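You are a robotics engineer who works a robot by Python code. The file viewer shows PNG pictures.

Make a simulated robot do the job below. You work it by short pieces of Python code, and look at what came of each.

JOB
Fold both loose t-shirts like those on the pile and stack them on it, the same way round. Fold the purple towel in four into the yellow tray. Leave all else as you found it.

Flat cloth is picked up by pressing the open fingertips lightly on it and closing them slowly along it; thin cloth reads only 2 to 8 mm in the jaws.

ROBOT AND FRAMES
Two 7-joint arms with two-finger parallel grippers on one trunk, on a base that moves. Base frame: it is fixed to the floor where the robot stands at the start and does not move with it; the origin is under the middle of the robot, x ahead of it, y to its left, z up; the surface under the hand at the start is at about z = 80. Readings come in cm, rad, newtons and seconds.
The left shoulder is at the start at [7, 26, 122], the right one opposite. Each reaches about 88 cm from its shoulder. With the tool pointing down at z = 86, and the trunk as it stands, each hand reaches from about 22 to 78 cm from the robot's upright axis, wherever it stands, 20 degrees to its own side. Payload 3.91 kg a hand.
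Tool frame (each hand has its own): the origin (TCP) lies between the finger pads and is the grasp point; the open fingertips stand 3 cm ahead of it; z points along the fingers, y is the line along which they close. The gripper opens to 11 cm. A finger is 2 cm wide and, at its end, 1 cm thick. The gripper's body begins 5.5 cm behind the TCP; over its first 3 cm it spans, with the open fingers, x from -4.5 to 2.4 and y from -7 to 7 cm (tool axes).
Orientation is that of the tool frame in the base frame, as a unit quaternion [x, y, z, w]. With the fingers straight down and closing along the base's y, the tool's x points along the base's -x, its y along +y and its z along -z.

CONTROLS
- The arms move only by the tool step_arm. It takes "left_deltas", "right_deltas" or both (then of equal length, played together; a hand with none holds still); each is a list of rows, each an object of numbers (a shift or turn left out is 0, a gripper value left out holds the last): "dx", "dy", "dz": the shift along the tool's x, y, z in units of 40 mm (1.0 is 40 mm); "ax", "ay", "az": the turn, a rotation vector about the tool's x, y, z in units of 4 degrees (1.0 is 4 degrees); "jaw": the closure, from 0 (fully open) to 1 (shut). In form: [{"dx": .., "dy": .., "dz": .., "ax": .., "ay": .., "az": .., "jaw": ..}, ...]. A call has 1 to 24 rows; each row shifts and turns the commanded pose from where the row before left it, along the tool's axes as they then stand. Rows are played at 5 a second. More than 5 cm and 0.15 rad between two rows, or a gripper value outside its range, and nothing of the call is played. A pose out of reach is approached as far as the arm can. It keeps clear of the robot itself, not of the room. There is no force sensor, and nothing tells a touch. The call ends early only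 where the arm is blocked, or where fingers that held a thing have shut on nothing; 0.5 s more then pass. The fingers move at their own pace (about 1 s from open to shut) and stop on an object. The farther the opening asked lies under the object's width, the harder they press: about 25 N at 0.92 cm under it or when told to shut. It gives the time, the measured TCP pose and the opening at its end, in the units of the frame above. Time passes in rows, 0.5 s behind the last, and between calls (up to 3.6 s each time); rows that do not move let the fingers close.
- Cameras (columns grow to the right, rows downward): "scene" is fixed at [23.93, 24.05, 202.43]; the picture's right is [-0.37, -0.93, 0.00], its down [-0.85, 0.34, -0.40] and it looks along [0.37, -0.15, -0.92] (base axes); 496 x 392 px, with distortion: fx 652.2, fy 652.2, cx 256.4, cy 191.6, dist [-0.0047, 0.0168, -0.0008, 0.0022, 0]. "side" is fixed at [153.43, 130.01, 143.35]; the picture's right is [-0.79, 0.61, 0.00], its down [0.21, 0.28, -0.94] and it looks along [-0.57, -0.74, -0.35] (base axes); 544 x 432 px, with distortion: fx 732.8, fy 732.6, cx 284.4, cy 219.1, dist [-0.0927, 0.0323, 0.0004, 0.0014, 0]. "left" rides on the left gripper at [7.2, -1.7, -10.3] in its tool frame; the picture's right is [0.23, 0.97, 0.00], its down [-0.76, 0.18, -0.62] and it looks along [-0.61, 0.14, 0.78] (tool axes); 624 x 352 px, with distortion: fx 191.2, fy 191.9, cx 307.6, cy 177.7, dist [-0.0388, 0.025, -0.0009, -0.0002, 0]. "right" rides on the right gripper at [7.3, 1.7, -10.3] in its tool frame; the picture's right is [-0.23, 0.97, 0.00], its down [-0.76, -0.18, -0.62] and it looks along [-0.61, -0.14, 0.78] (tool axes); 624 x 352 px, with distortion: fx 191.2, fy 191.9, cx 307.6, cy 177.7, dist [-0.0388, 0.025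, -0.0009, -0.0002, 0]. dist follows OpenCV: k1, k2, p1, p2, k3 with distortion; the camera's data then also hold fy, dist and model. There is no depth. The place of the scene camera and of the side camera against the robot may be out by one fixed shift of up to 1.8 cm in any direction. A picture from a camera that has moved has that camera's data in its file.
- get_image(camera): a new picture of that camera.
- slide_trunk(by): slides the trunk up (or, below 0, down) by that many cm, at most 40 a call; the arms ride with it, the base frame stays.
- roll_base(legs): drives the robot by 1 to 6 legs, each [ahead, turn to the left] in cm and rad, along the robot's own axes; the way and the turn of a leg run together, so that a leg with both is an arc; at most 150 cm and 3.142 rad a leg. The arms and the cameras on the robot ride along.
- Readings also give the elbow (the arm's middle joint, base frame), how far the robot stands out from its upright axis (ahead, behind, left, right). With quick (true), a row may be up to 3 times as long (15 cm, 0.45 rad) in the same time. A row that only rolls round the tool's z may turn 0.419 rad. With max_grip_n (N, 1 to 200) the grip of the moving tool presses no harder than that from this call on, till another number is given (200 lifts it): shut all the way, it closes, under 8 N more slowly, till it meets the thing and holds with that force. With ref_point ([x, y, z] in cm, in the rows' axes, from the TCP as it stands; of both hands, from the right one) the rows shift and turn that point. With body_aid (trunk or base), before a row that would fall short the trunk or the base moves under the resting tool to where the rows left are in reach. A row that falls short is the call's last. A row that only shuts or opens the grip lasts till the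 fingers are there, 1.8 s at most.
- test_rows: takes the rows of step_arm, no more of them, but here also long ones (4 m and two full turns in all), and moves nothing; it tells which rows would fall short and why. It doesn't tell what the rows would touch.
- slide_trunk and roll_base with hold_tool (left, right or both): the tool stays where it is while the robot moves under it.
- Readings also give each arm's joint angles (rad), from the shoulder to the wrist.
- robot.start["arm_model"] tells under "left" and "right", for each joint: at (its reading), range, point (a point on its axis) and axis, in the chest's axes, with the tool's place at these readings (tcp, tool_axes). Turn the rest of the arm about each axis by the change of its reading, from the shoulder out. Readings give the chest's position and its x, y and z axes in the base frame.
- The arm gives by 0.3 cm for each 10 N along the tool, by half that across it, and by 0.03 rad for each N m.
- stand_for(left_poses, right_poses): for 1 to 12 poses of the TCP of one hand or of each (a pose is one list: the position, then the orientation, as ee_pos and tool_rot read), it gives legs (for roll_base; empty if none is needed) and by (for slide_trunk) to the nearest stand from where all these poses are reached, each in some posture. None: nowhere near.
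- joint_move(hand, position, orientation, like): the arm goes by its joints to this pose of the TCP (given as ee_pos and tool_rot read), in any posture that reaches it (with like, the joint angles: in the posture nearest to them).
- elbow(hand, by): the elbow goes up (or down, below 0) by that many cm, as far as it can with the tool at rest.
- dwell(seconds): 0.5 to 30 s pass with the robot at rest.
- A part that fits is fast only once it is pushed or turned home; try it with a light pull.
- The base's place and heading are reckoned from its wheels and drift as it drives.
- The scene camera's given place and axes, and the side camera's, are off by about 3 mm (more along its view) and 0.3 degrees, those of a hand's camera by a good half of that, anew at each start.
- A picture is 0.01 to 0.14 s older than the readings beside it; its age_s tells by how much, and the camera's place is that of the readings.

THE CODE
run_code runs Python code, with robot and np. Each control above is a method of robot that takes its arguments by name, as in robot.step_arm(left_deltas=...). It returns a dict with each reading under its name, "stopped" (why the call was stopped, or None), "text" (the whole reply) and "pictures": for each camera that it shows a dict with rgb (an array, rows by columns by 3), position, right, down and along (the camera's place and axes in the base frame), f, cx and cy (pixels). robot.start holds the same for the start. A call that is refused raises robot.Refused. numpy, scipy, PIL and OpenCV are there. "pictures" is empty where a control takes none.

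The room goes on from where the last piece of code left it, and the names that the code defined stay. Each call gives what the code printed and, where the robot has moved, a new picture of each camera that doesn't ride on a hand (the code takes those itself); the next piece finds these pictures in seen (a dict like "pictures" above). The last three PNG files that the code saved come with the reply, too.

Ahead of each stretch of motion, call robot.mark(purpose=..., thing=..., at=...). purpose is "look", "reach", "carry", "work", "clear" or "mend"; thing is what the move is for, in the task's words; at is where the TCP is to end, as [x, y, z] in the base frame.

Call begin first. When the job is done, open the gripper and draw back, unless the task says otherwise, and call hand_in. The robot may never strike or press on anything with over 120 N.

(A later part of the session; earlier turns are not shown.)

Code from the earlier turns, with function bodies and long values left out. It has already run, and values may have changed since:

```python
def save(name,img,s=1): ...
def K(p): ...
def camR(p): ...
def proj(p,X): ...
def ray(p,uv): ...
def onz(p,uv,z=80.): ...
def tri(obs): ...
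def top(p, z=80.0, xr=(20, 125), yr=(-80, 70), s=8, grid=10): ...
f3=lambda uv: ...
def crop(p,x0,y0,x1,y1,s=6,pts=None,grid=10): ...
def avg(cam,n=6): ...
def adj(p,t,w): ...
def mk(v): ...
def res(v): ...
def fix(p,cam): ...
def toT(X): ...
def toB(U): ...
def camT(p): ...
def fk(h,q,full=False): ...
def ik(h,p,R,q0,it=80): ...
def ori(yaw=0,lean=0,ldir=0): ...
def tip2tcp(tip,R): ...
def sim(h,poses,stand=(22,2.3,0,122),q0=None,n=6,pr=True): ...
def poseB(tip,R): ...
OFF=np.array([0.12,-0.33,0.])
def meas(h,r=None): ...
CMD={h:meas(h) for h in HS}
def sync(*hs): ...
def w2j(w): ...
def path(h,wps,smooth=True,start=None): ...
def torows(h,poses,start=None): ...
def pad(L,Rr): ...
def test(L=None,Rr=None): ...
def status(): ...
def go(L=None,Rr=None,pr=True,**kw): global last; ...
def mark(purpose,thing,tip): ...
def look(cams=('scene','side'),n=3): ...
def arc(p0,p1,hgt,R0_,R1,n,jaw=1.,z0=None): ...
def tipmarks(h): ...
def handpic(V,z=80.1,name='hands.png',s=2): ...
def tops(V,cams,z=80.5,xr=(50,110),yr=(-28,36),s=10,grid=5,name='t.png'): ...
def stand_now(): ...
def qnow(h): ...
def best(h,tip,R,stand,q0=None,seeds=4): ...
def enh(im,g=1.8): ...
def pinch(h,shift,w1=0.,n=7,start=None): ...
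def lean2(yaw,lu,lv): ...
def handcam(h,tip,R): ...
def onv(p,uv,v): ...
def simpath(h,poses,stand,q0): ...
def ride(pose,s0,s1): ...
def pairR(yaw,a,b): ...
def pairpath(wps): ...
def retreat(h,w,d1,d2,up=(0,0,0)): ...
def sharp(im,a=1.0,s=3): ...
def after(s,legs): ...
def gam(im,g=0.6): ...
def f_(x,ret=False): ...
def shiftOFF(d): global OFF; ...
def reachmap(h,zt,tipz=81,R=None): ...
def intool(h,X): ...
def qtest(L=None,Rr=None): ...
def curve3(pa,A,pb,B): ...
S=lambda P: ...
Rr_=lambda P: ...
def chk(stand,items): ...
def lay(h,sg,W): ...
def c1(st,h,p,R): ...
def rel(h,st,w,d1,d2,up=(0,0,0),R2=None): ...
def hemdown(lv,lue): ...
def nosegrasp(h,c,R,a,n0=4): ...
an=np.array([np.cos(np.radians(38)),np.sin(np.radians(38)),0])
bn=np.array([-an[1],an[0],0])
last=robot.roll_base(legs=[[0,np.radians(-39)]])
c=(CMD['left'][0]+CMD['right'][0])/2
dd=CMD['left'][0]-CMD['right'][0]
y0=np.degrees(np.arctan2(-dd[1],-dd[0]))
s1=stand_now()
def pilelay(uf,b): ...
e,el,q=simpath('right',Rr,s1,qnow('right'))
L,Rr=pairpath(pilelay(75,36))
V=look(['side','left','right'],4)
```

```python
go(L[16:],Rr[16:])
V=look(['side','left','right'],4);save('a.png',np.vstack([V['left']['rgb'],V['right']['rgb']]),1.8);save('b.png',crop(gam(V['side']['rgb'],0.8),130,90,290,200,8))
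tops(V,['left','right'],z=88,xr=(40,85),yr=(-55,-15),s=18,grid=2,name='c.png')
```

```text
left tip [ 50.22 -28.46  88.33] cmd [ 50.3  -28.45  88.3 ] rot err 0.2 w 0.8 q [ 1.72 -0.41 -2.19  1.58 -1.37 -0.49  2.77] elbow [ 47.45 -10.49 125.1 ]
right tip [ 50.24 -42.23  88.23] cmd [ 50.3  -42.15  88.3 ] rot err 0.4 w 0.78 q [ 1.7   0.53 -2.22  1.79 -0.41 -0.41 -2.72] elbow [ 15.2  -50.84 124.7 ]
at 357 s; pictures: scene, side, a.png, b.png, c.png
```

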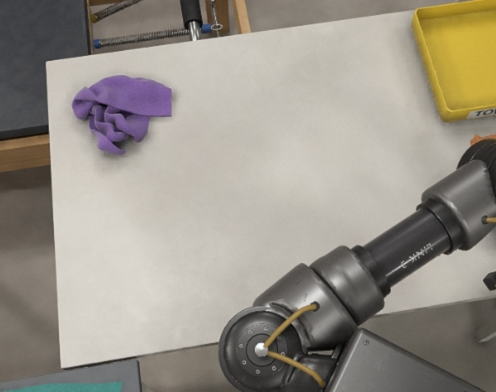

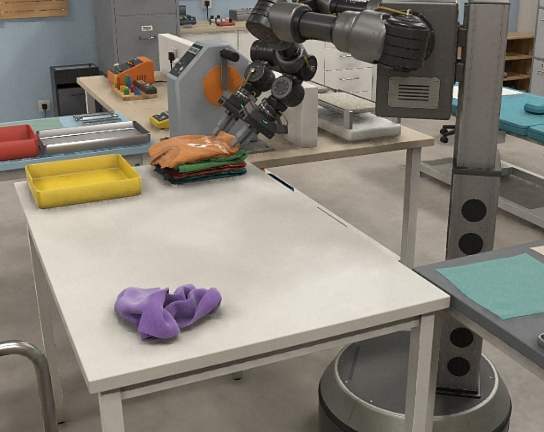

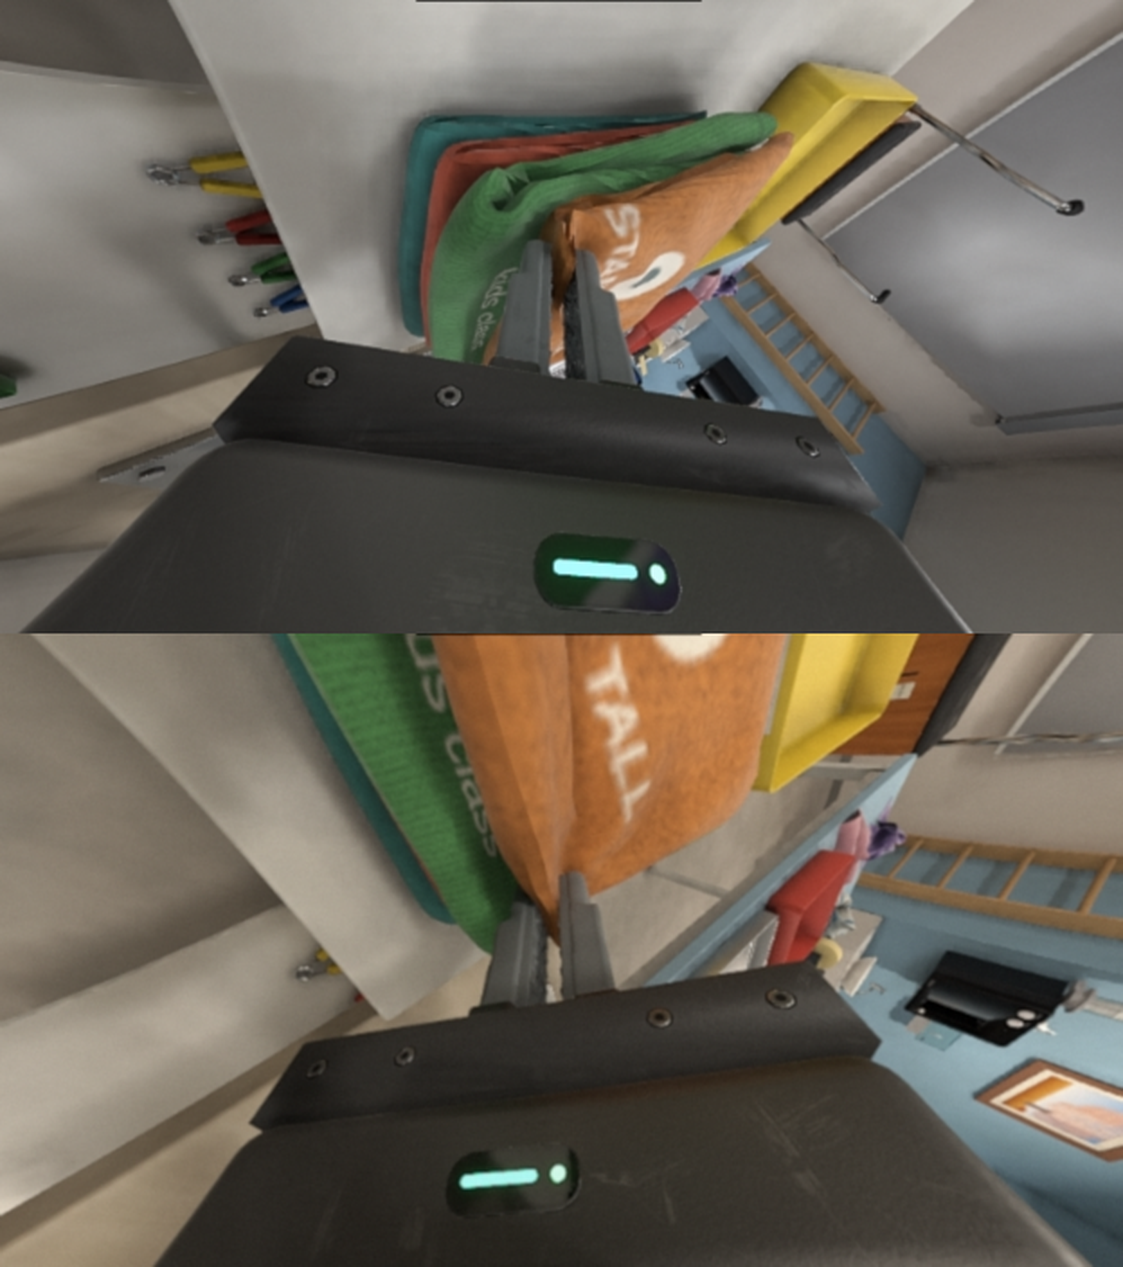

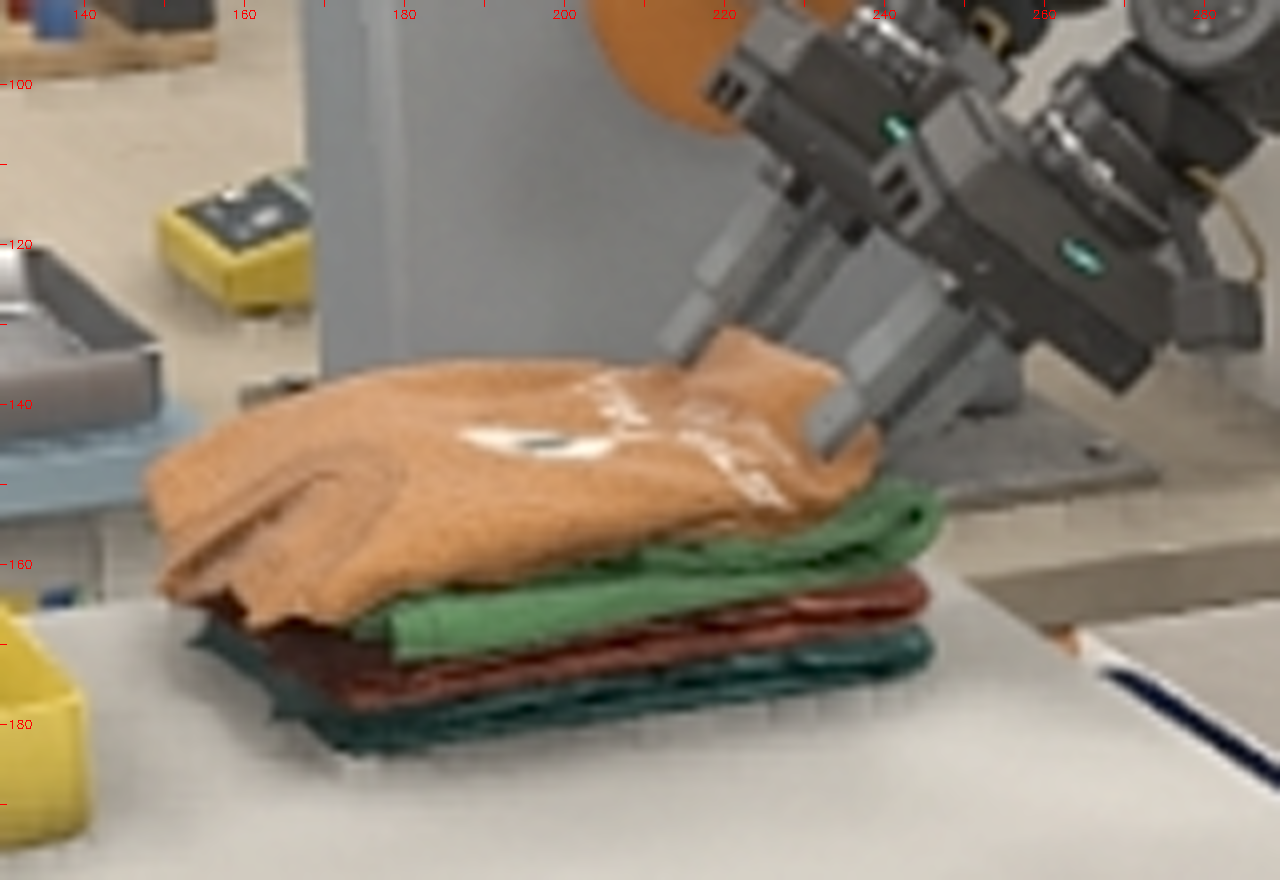

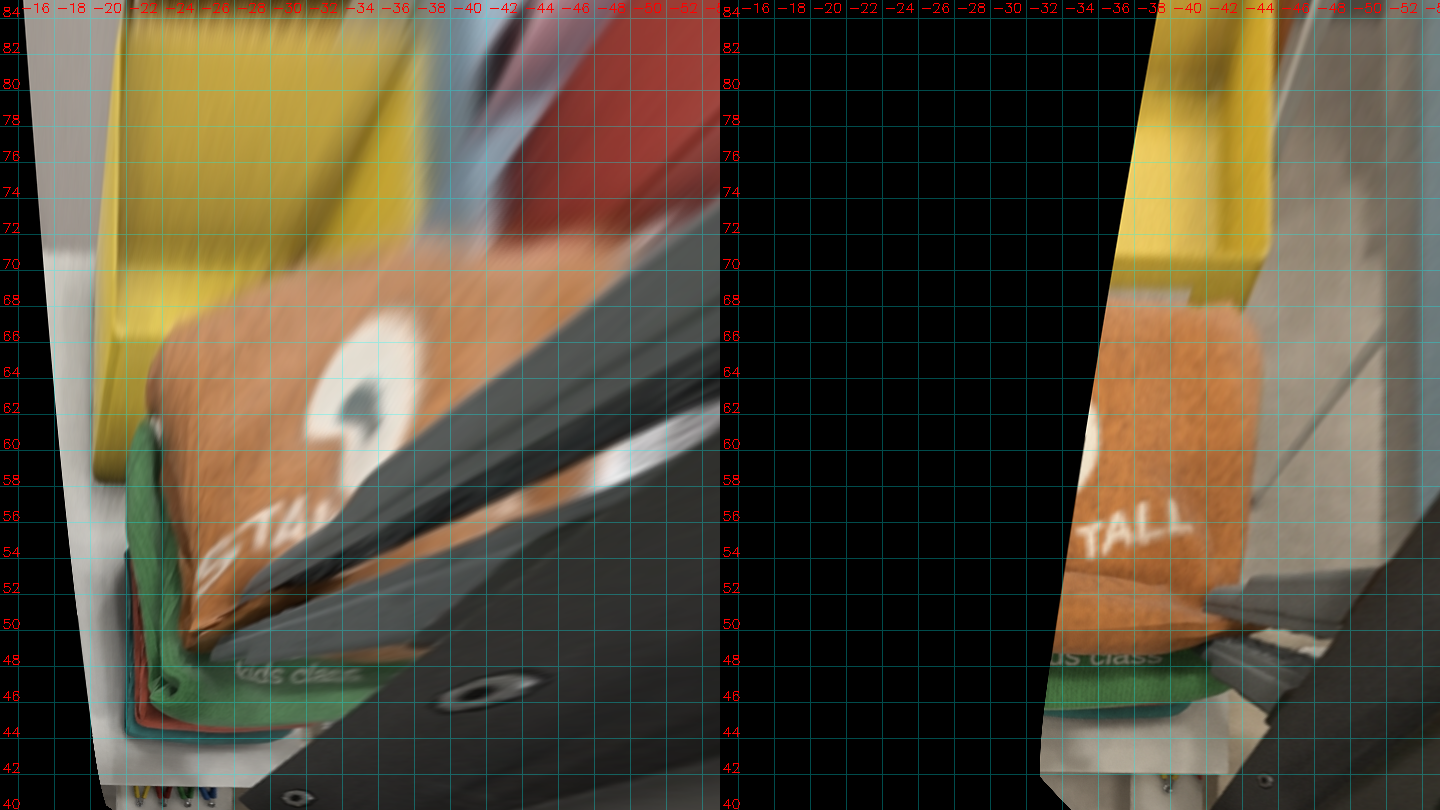

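```python
pl=CMD['left'][0].copy();pr=CMD['right'][0].copy()
for du in (-0.6,0):
    p=pl+[du,0,-0.2];q=pr+[du,0,-0.2];zR=CMD['right'][1][:,2]
    L=path('left',[(2,p,lean2(-90,38,-21),None),(2,p+[.05,.1,.1],lean2(-90,37,-20.5),2.2),(3,p+[-.8,2.6,1.3],lean2(-92,31,-17),4),(4,p+[-1.5,8,7],lean2(-100,18,-12),None)])
    Rr=path('right',[(2,q,None,None),(2,q-zR*0.2+[0,0,0.1],None,2.2),(3,q-zR*3+[0,0,0.2],None,4),(4,q-zR*7+[1,1,3],lean2(-90,30,-3),None)])
    t=qtest(L,Rr);print(du,t)
    if 'every row is in reach' in t: break
if 'every row is in reach' in t:
    mark('clear','orange t-shirt',L[-1][0]);go(L,Rr)
    V=look(['scene','side','left','right'],4);save('a.png',np.vstack([V['left']['rgb'],V['right']['rgb']]),1.8);save('b.png',crop(gam(V['side']['rgb'],0.8),130,90,290,200,8))
    tops(V,['left','right'],z=88,xr=(40,85),yr=(-55,-15),s=18,grid=2,name='c.png')
```

```text
-0.6 every row is in reach
left tip [ 48.04 -20.48  95.17] cmd [ 48.2  -20.45  95.1 ] rot err 0.2 w 3.98 q [ 1.94 -0.09 -1.98  1.96 -1.22 -0.14  2.53] elbow [ 55.76  -2.98 134.4 ]
right tip [ 46.22 -40.59  96.52] cmd [ 46.3  -40.59  96.52] rot err 0.1 w 3.98 q [ 1.96  0.54 -2.2   1.95 -0.69 -0.2  -2.48] elbow [ 13.83 -49.71 133.2 ]
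at 364 s; pictures: scene, side, a.png, b.png, c.png
```

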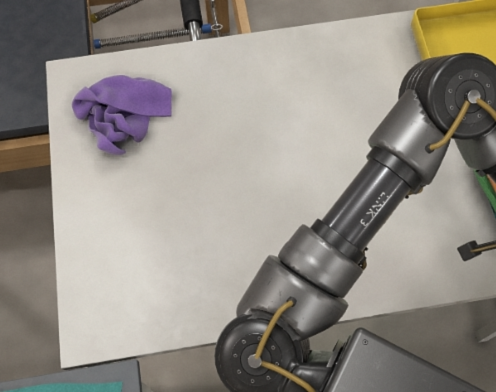

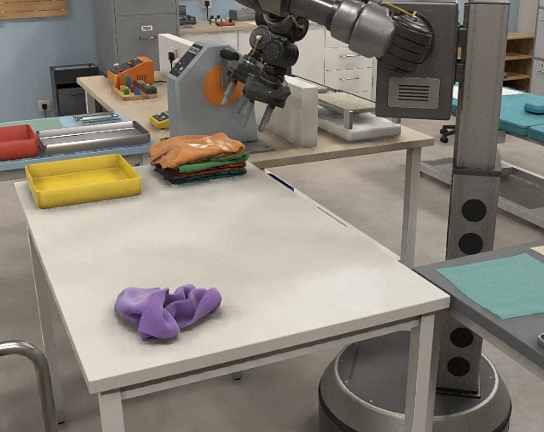

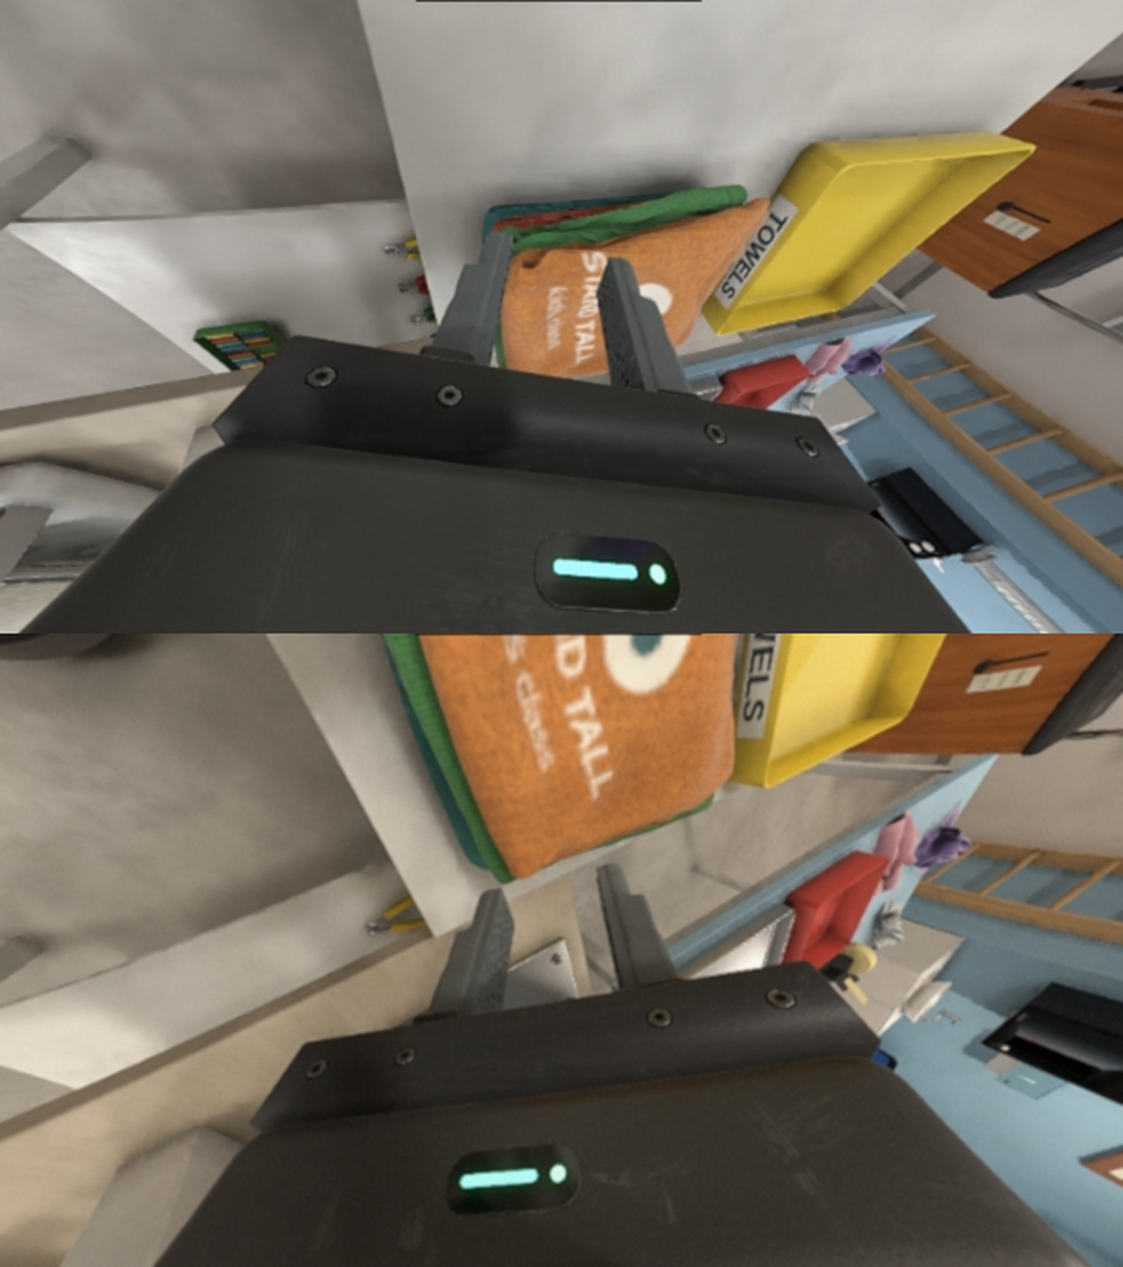

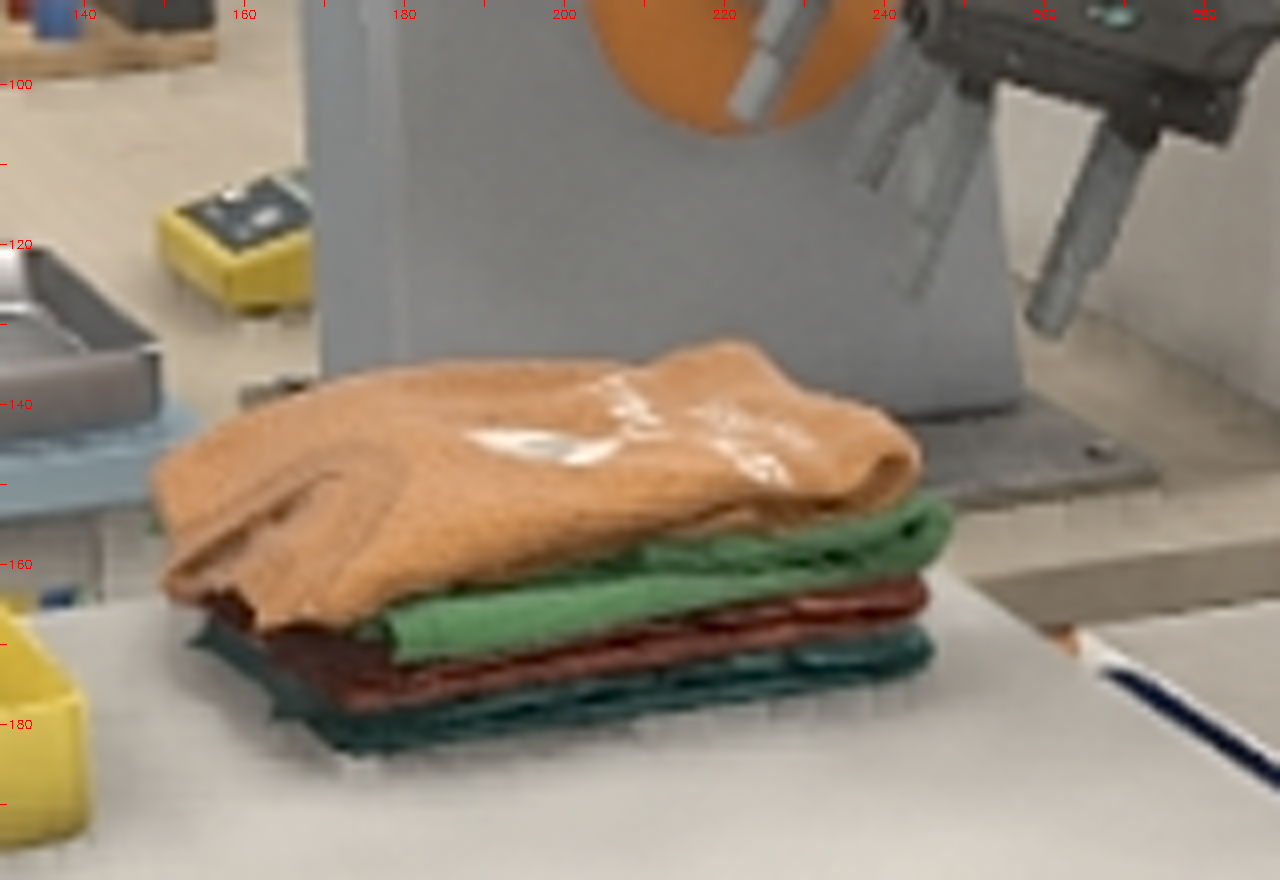

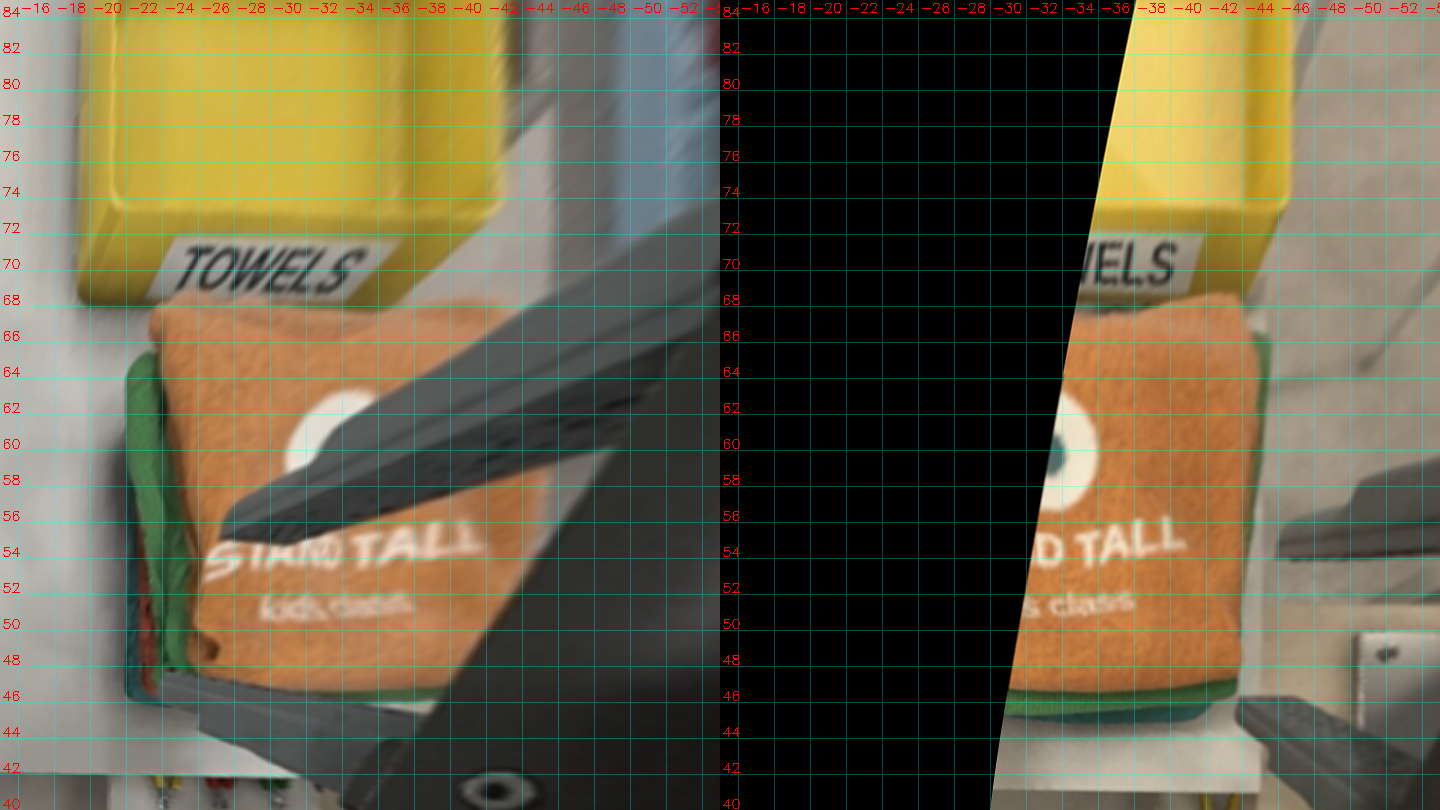

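```python
V=look(['scene','side'],12)
save('a.png',crop(gam(V['scene']['rgb'],0.75),60,65,185,165,10))
save('b.png',crop(gam(V['side']['rgb'],0.75),105,275,230,350,10))
tops(V,['scene'],z=81.5,xr=(78,110),yr=(28,60),s=30,grid=2,name='c.png')
```

```text
at 364 s; pictures: a.png, b.png, c.png
```

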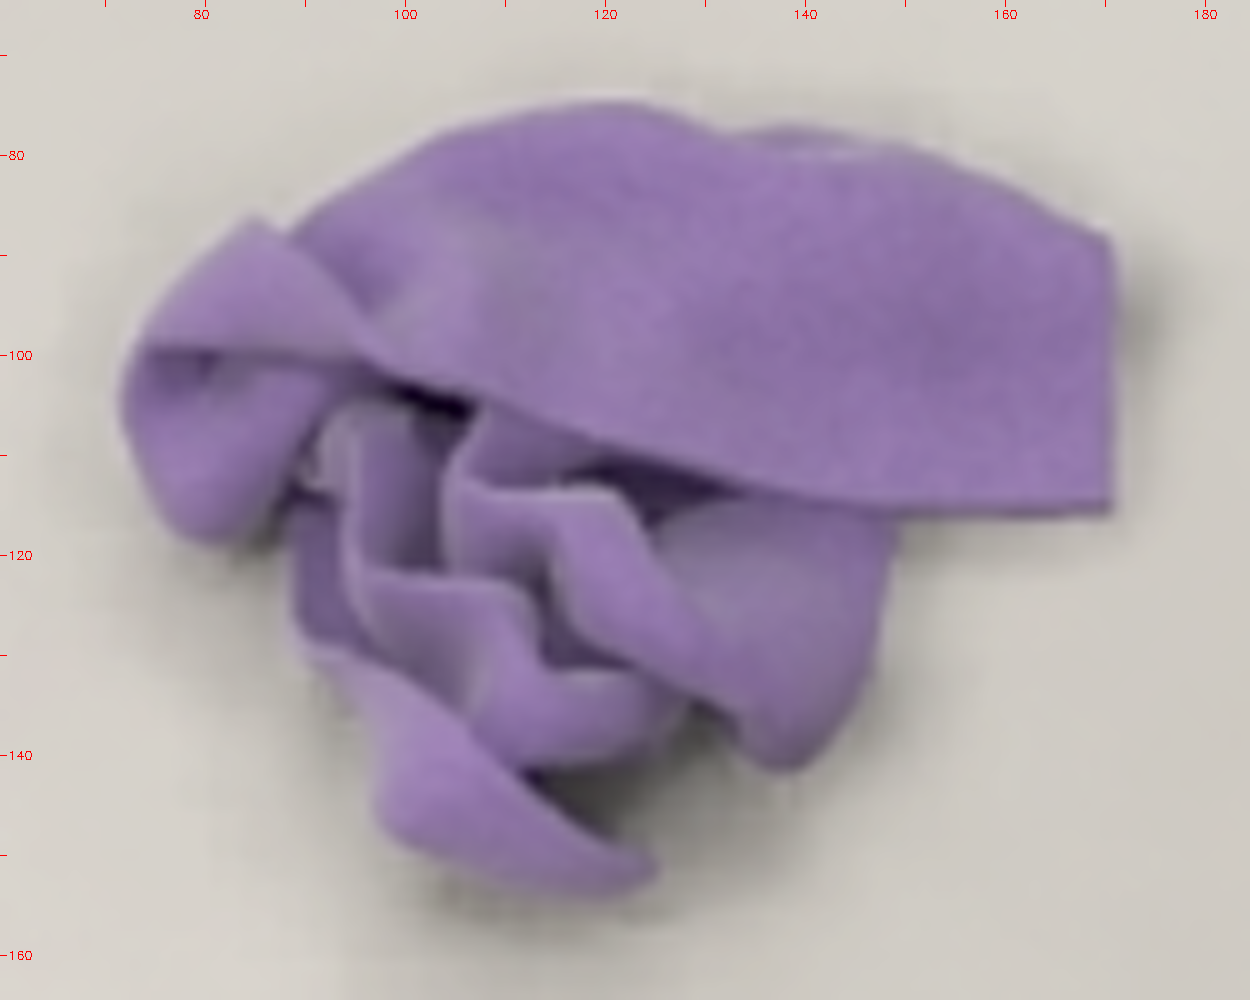

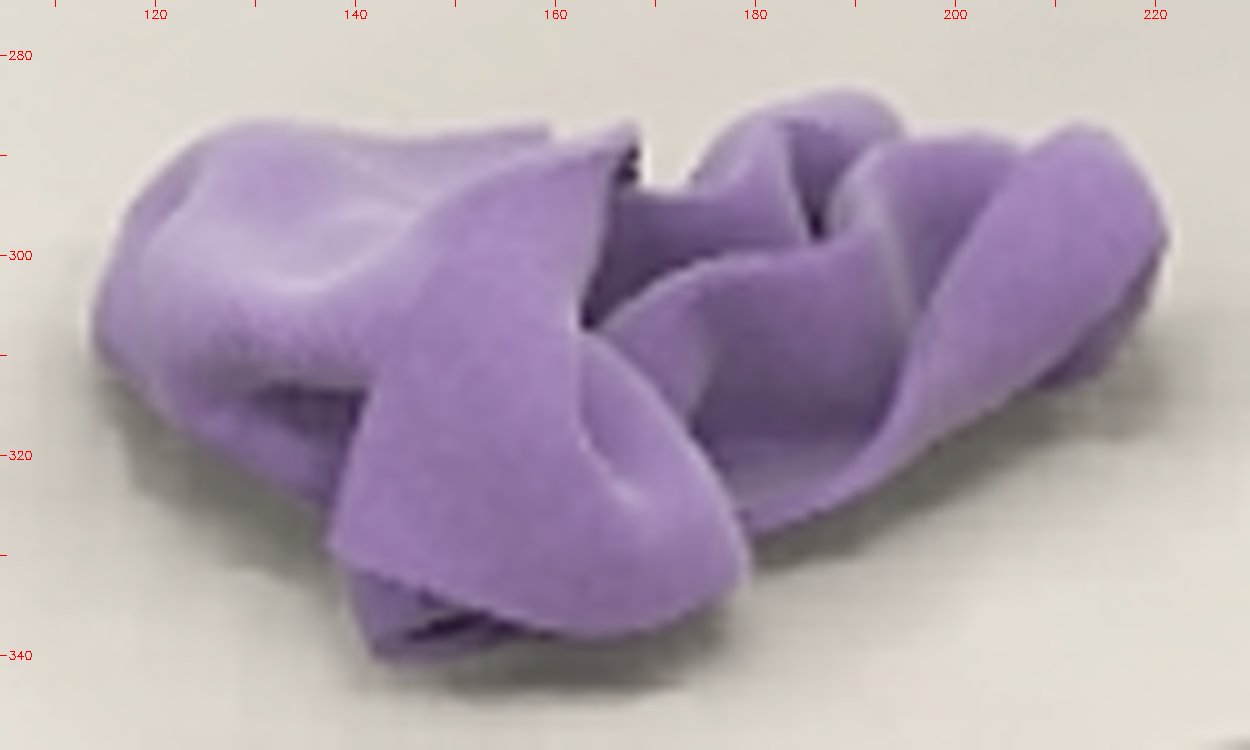

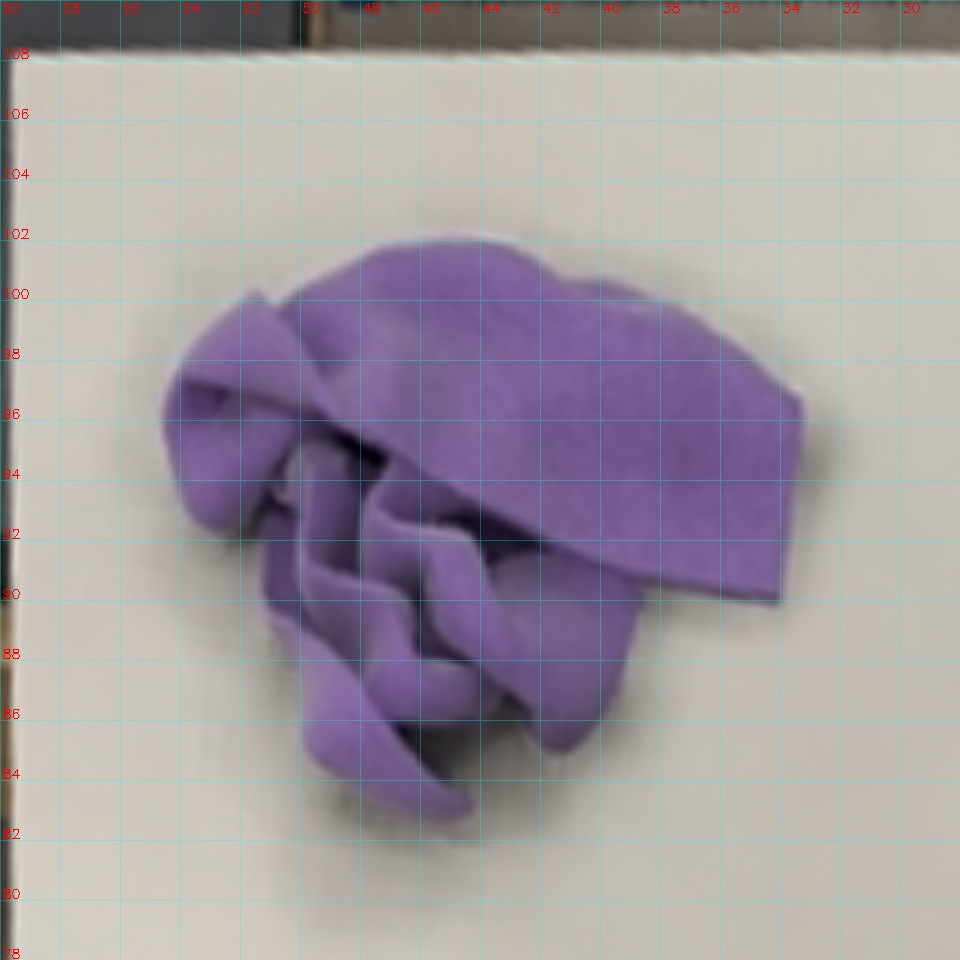

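```python
s0=stand_now();legs=[[3,np.radians(-s0[2])],[10,0]];s1=after(s0,legs);print(np.round(s1,1))
for yaw in (-45,-135,-180,-90,-225): print(yaw,c1(s1,'left',(92.8,36,80),ori(yaw)))
mark('reach','purple towel',[92.5,36,80])
last=robot.roll_base(legs=legs);print(last['stopped']);sync();status();print(np.round(stand_now(),1))
V=look(['scene','side','left','right'],3)
tops(V,['scene','side','left','right'],z=80.1,xr=(60,112),yr=(-30,62),s=8,name='c.png')
```

```text
[ 22.7   8.    0.  122. ]
-45 0.1
-135 0.1
-180 0.1
-90 0.1
-225 0.1
None
left tip [70.42  8.82 95.33] cmd [70.42  8.82 95.33] rot err 0.0 w 3.98 q [ 1.94 -0.09 -1.98  1.96 -1.22 -0.14  2.52] elbow [ 65.31  26.89 134.4 ]
right tip [81.53 -8.05 96.63] cmd [81.53 -8.05 96.63] rot err 0.0 w 3.98 q [ 1.96  0.54 -2.2   1.95 -0.69 -0.21 -2.48] elbow [ 61.81 -35.94 133.2 ]
[ 22.2   8.   -0.1 122. ]
at 368 s; pictures: scene, side, c.png
```

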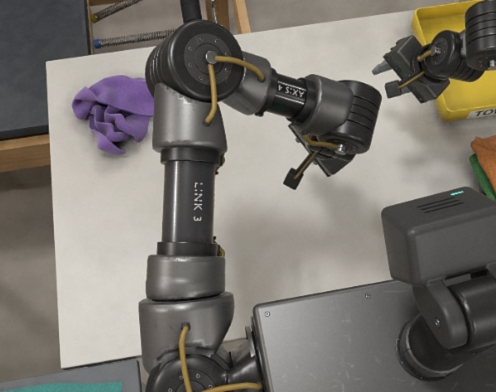

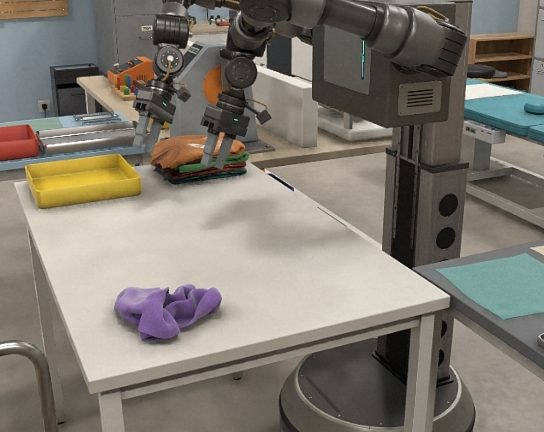

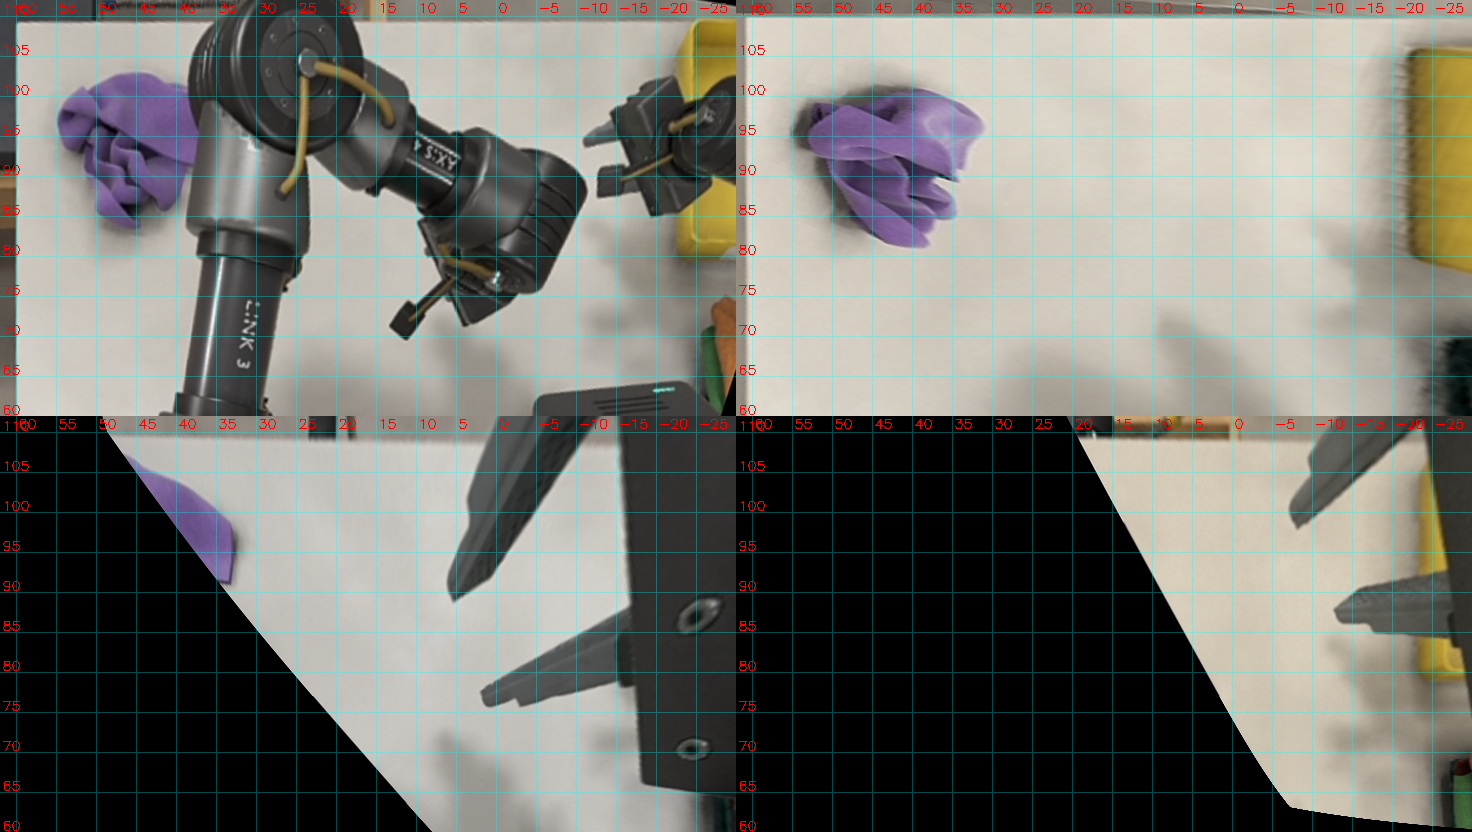

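```python
L=path('left',[(9,[89,31,89.5],lean2(-49,5,2),3.6),(4,[92.8,35.7,85],lean2(-49,1,1),None)])
t=qtest(L,None);print(t)
if 'every row is in reach' in t:
    go(L,None)
    V=look(['scene','side','left'],5);handpic(V,80.2,'a.png',s=2);save('b.png',crop(gam(V['left']['rgb'],0.8),240,0,520,200,5))
    tops(V,['left'],z=80.4,xr=(82,104),yr=(28,50),s=40,grid=1,name='c.png')
```

```text
every row is in reach
left tip [93.04 35.62 84.79] cmd [92.8 35.7 85. ] rot err 0.2 w 3.68 q [ 1.55  0.07 -2.45  0.46 -1.05  0.72  1.33] elbow [ 67.83  33.77 118.8 ]
right tip [81.78 -8.11 96.44] cmd [81.53 -8.05 96.63] rot err 0.2 w 3.98 q [ 1.96  0.54 -2.2   1.95 -0.69 -0.21 -2.48] elbow [ 61.81 -35.94 133.2 ]
at 371 s; pictures: scene, side, a.png, b.png, c.png
```

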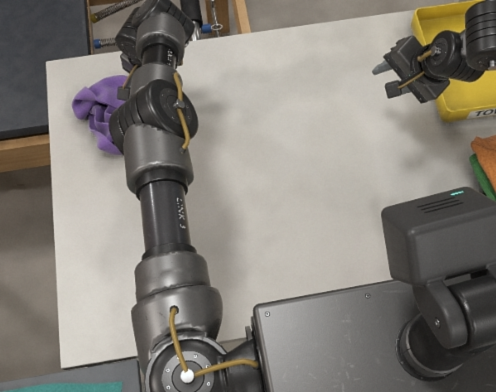

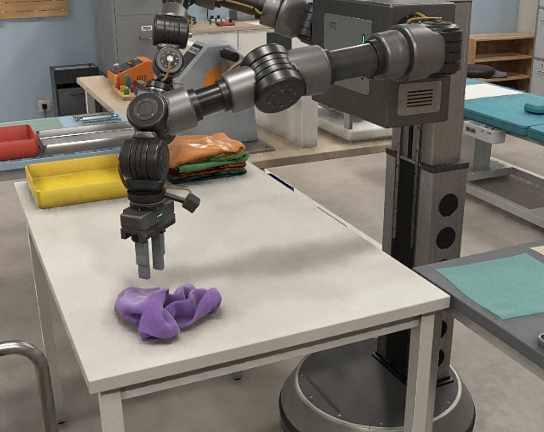

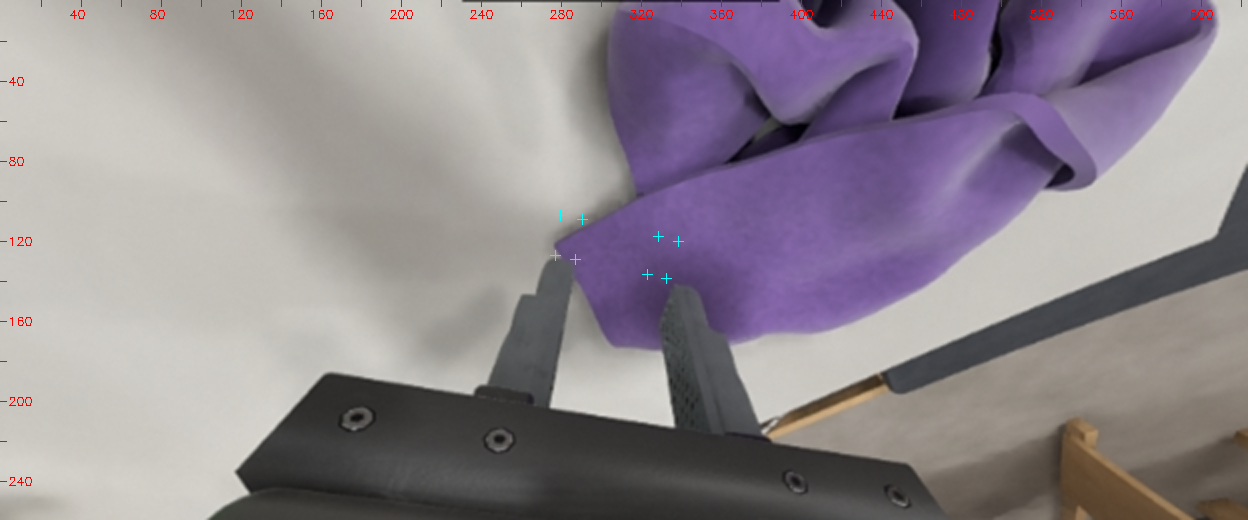

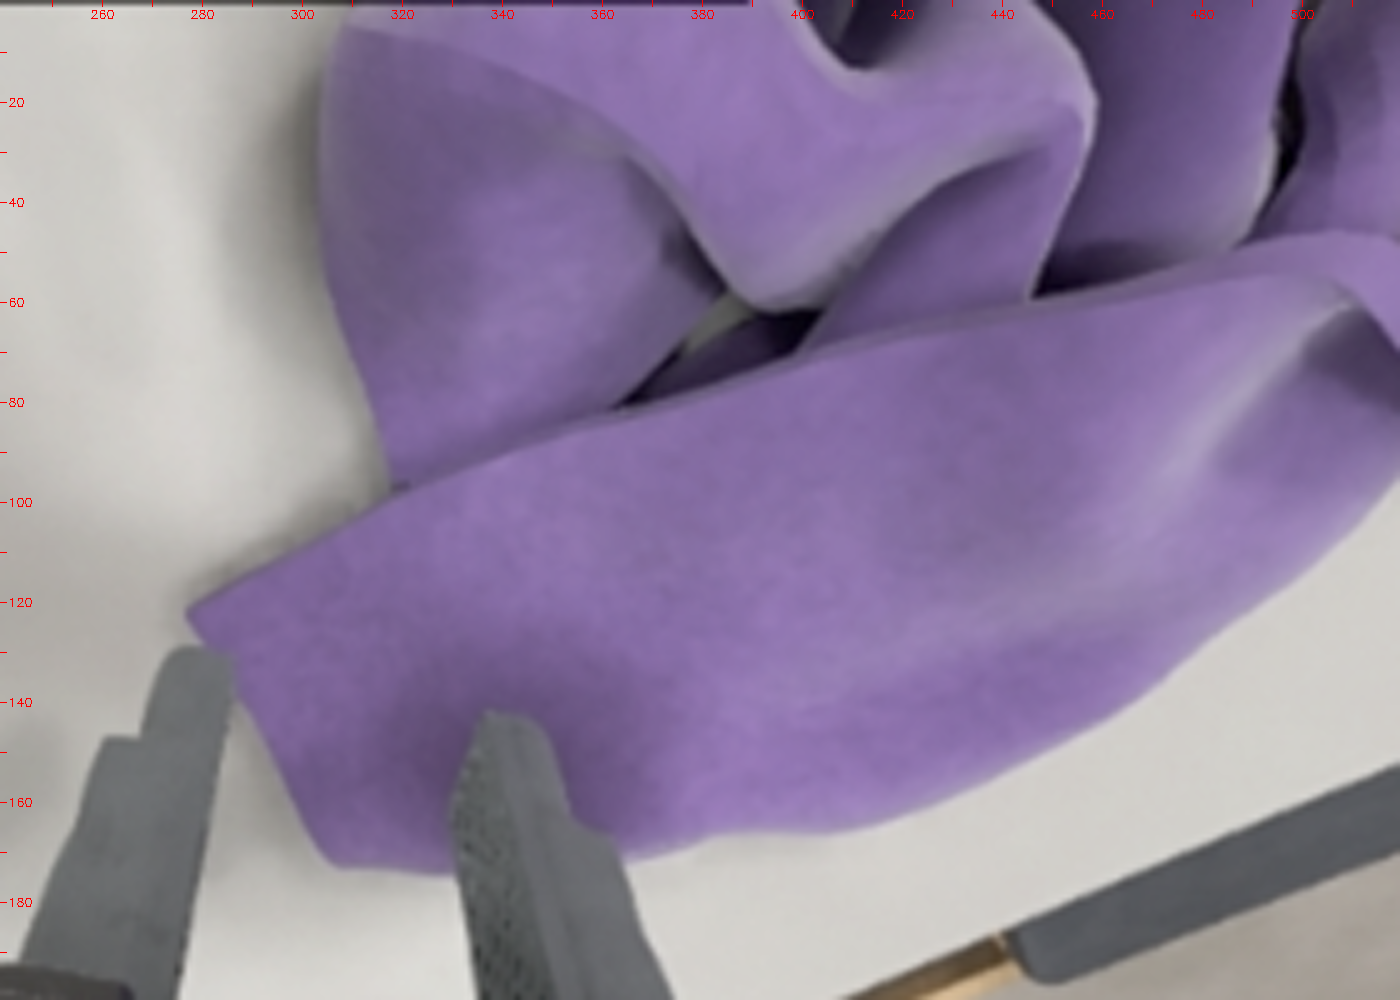

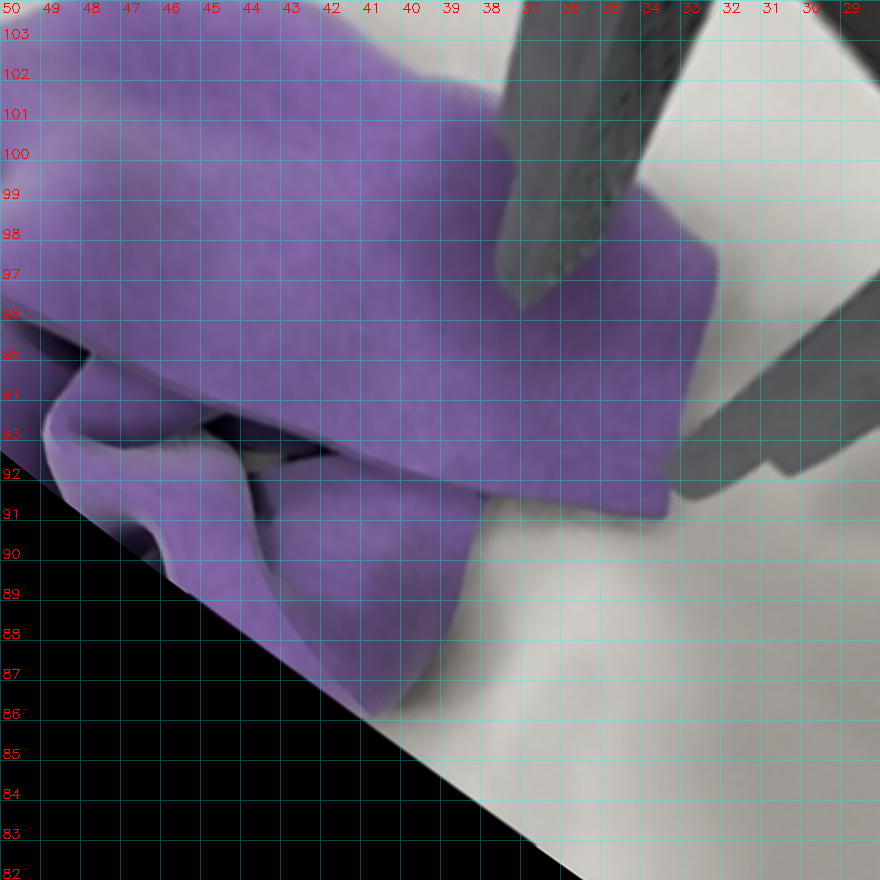

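```python
sync()
print('A all',tri([(V['scene'],(170.6,116)),(V['side'],(159.3,287.5)),(V['left'],(276.8,122))]))
print('A fixed',tri([(V['scene'],(170.6,116)),(V['side'],(159.3,287.5))]))
print('A scene+left',tri([(V['scene'],(170.6,116)),(V['left'],(276.8,122))]))
print('kink',tri([(V['scene'],(170.6,88.5)),(V['left'],(306,173))]))
print('cross',tri([(V['scene'],(149,116.5)),(V['left'],(317.5,99))]))
print(OFF, np.round(V['left']['position'],1))
```

```text
A all (array([90.89, 33.79, 80.18]), array([0.4 , 0.11, 0.48]))
A fixed (array([90.82, 34.08, 80.12]), array([0.12, 0.12]))
A scene+left (array([90.66, 33.86, 80.82]), array([0.41, 0.41]))
kink (array([95.84, 33.21, 82.98]), array([0.15, 0.15]))
cross (array([91.19, 38.2 , 80.93]), array([0.52, 0.52]))
[ 0.53 -0.66  0.  ] [86.8 39.7 97.9]
at 371 s; pictures: none, as the robot has not moved
```

```python
shiftOFF((0.28,-0.78))
d41=np.array([np.cos(np.radians(41)),np.sin(np.radians(41))]);A=np.array([90.82,34.05]);c=A+3.15*d41
L=path('left',[(4,[c[0],c[1],81.0],ori(-49,4,41),3.7),(3,[c[0],c[1],80.03],None,None)])
t=qtest(L+pinch('left',1.7*d41,start=L[-1],n=8),None);print(t)
if 'every row is in reach' in t:
    go(L,None)
    V=look(['left'],3);save('a.png',crop(gam(V['left']['rgb'],0.8),220,40,440,220,5))
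```

```text
left hand would fall short: row 11, 13 (row 11: joint 3 at its end (1 is at the shoulder); short by 0.4 cm and 0.0 rad; another posture of the arm reaches the last pose;
at 371 s; pictures: scene, side
```

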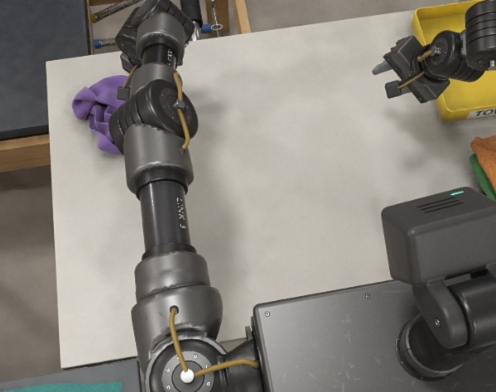

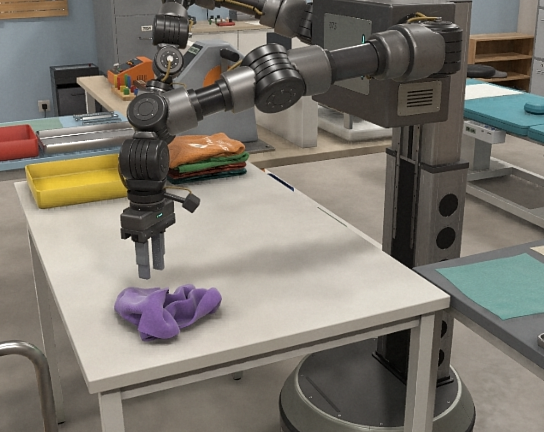

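```python
for ln,ld,sh in ((5,35,1.5),(5,30,1.2),(6,25,1.5),(6,20,1.2)):
    L=path('left',[(4,[c[0],c[1],81.0],ori(-49,ln,ld),3.7),(3,[c[0],c[1],80.07],None,None)]);P=pinch('left',sh*d41,start=L[-1],n=8)
    t=qtest(L+P,None);print(ln,ld,sh,t)
    if 'every row is in reach' in t: break
if 'every row is in reach' in t:
    go(L,None)
    V=look(['left'],3);save('a.png',crop(gam(V['left']['rgb'],0.8),220,40,440,220,5))
```

```text
5 35 1.5 left hand would fall short: row 15 (row 15: joint 3 at its end (1 is at the shoulder); short by 0.4 cm and 0.0 rad; another posture of the arm reaches the last pose; with
5 30 1.2 every row is in reach
left tip [93.16 36.18 80.5 ] cmd [93.2  36.12 80.07] rot err 0.2 w 3.7 q [ 1.47  0.07 -2.39  0.43 -0.99  0.59  1.35] elbow [ 67.48  33.49 115.8 ]
right tip [81.38 -7.31 96.51] cmd [81.5  -7.33 96.44] rot err 0.2 w 3.98 q [ 1.96  0.54 -2.2   1.95 -0.69 -0.21 -2.48] elbow [ 61.83 -36.04 133.2 ]
at 372 s; pictures: scene, side, a.png
```

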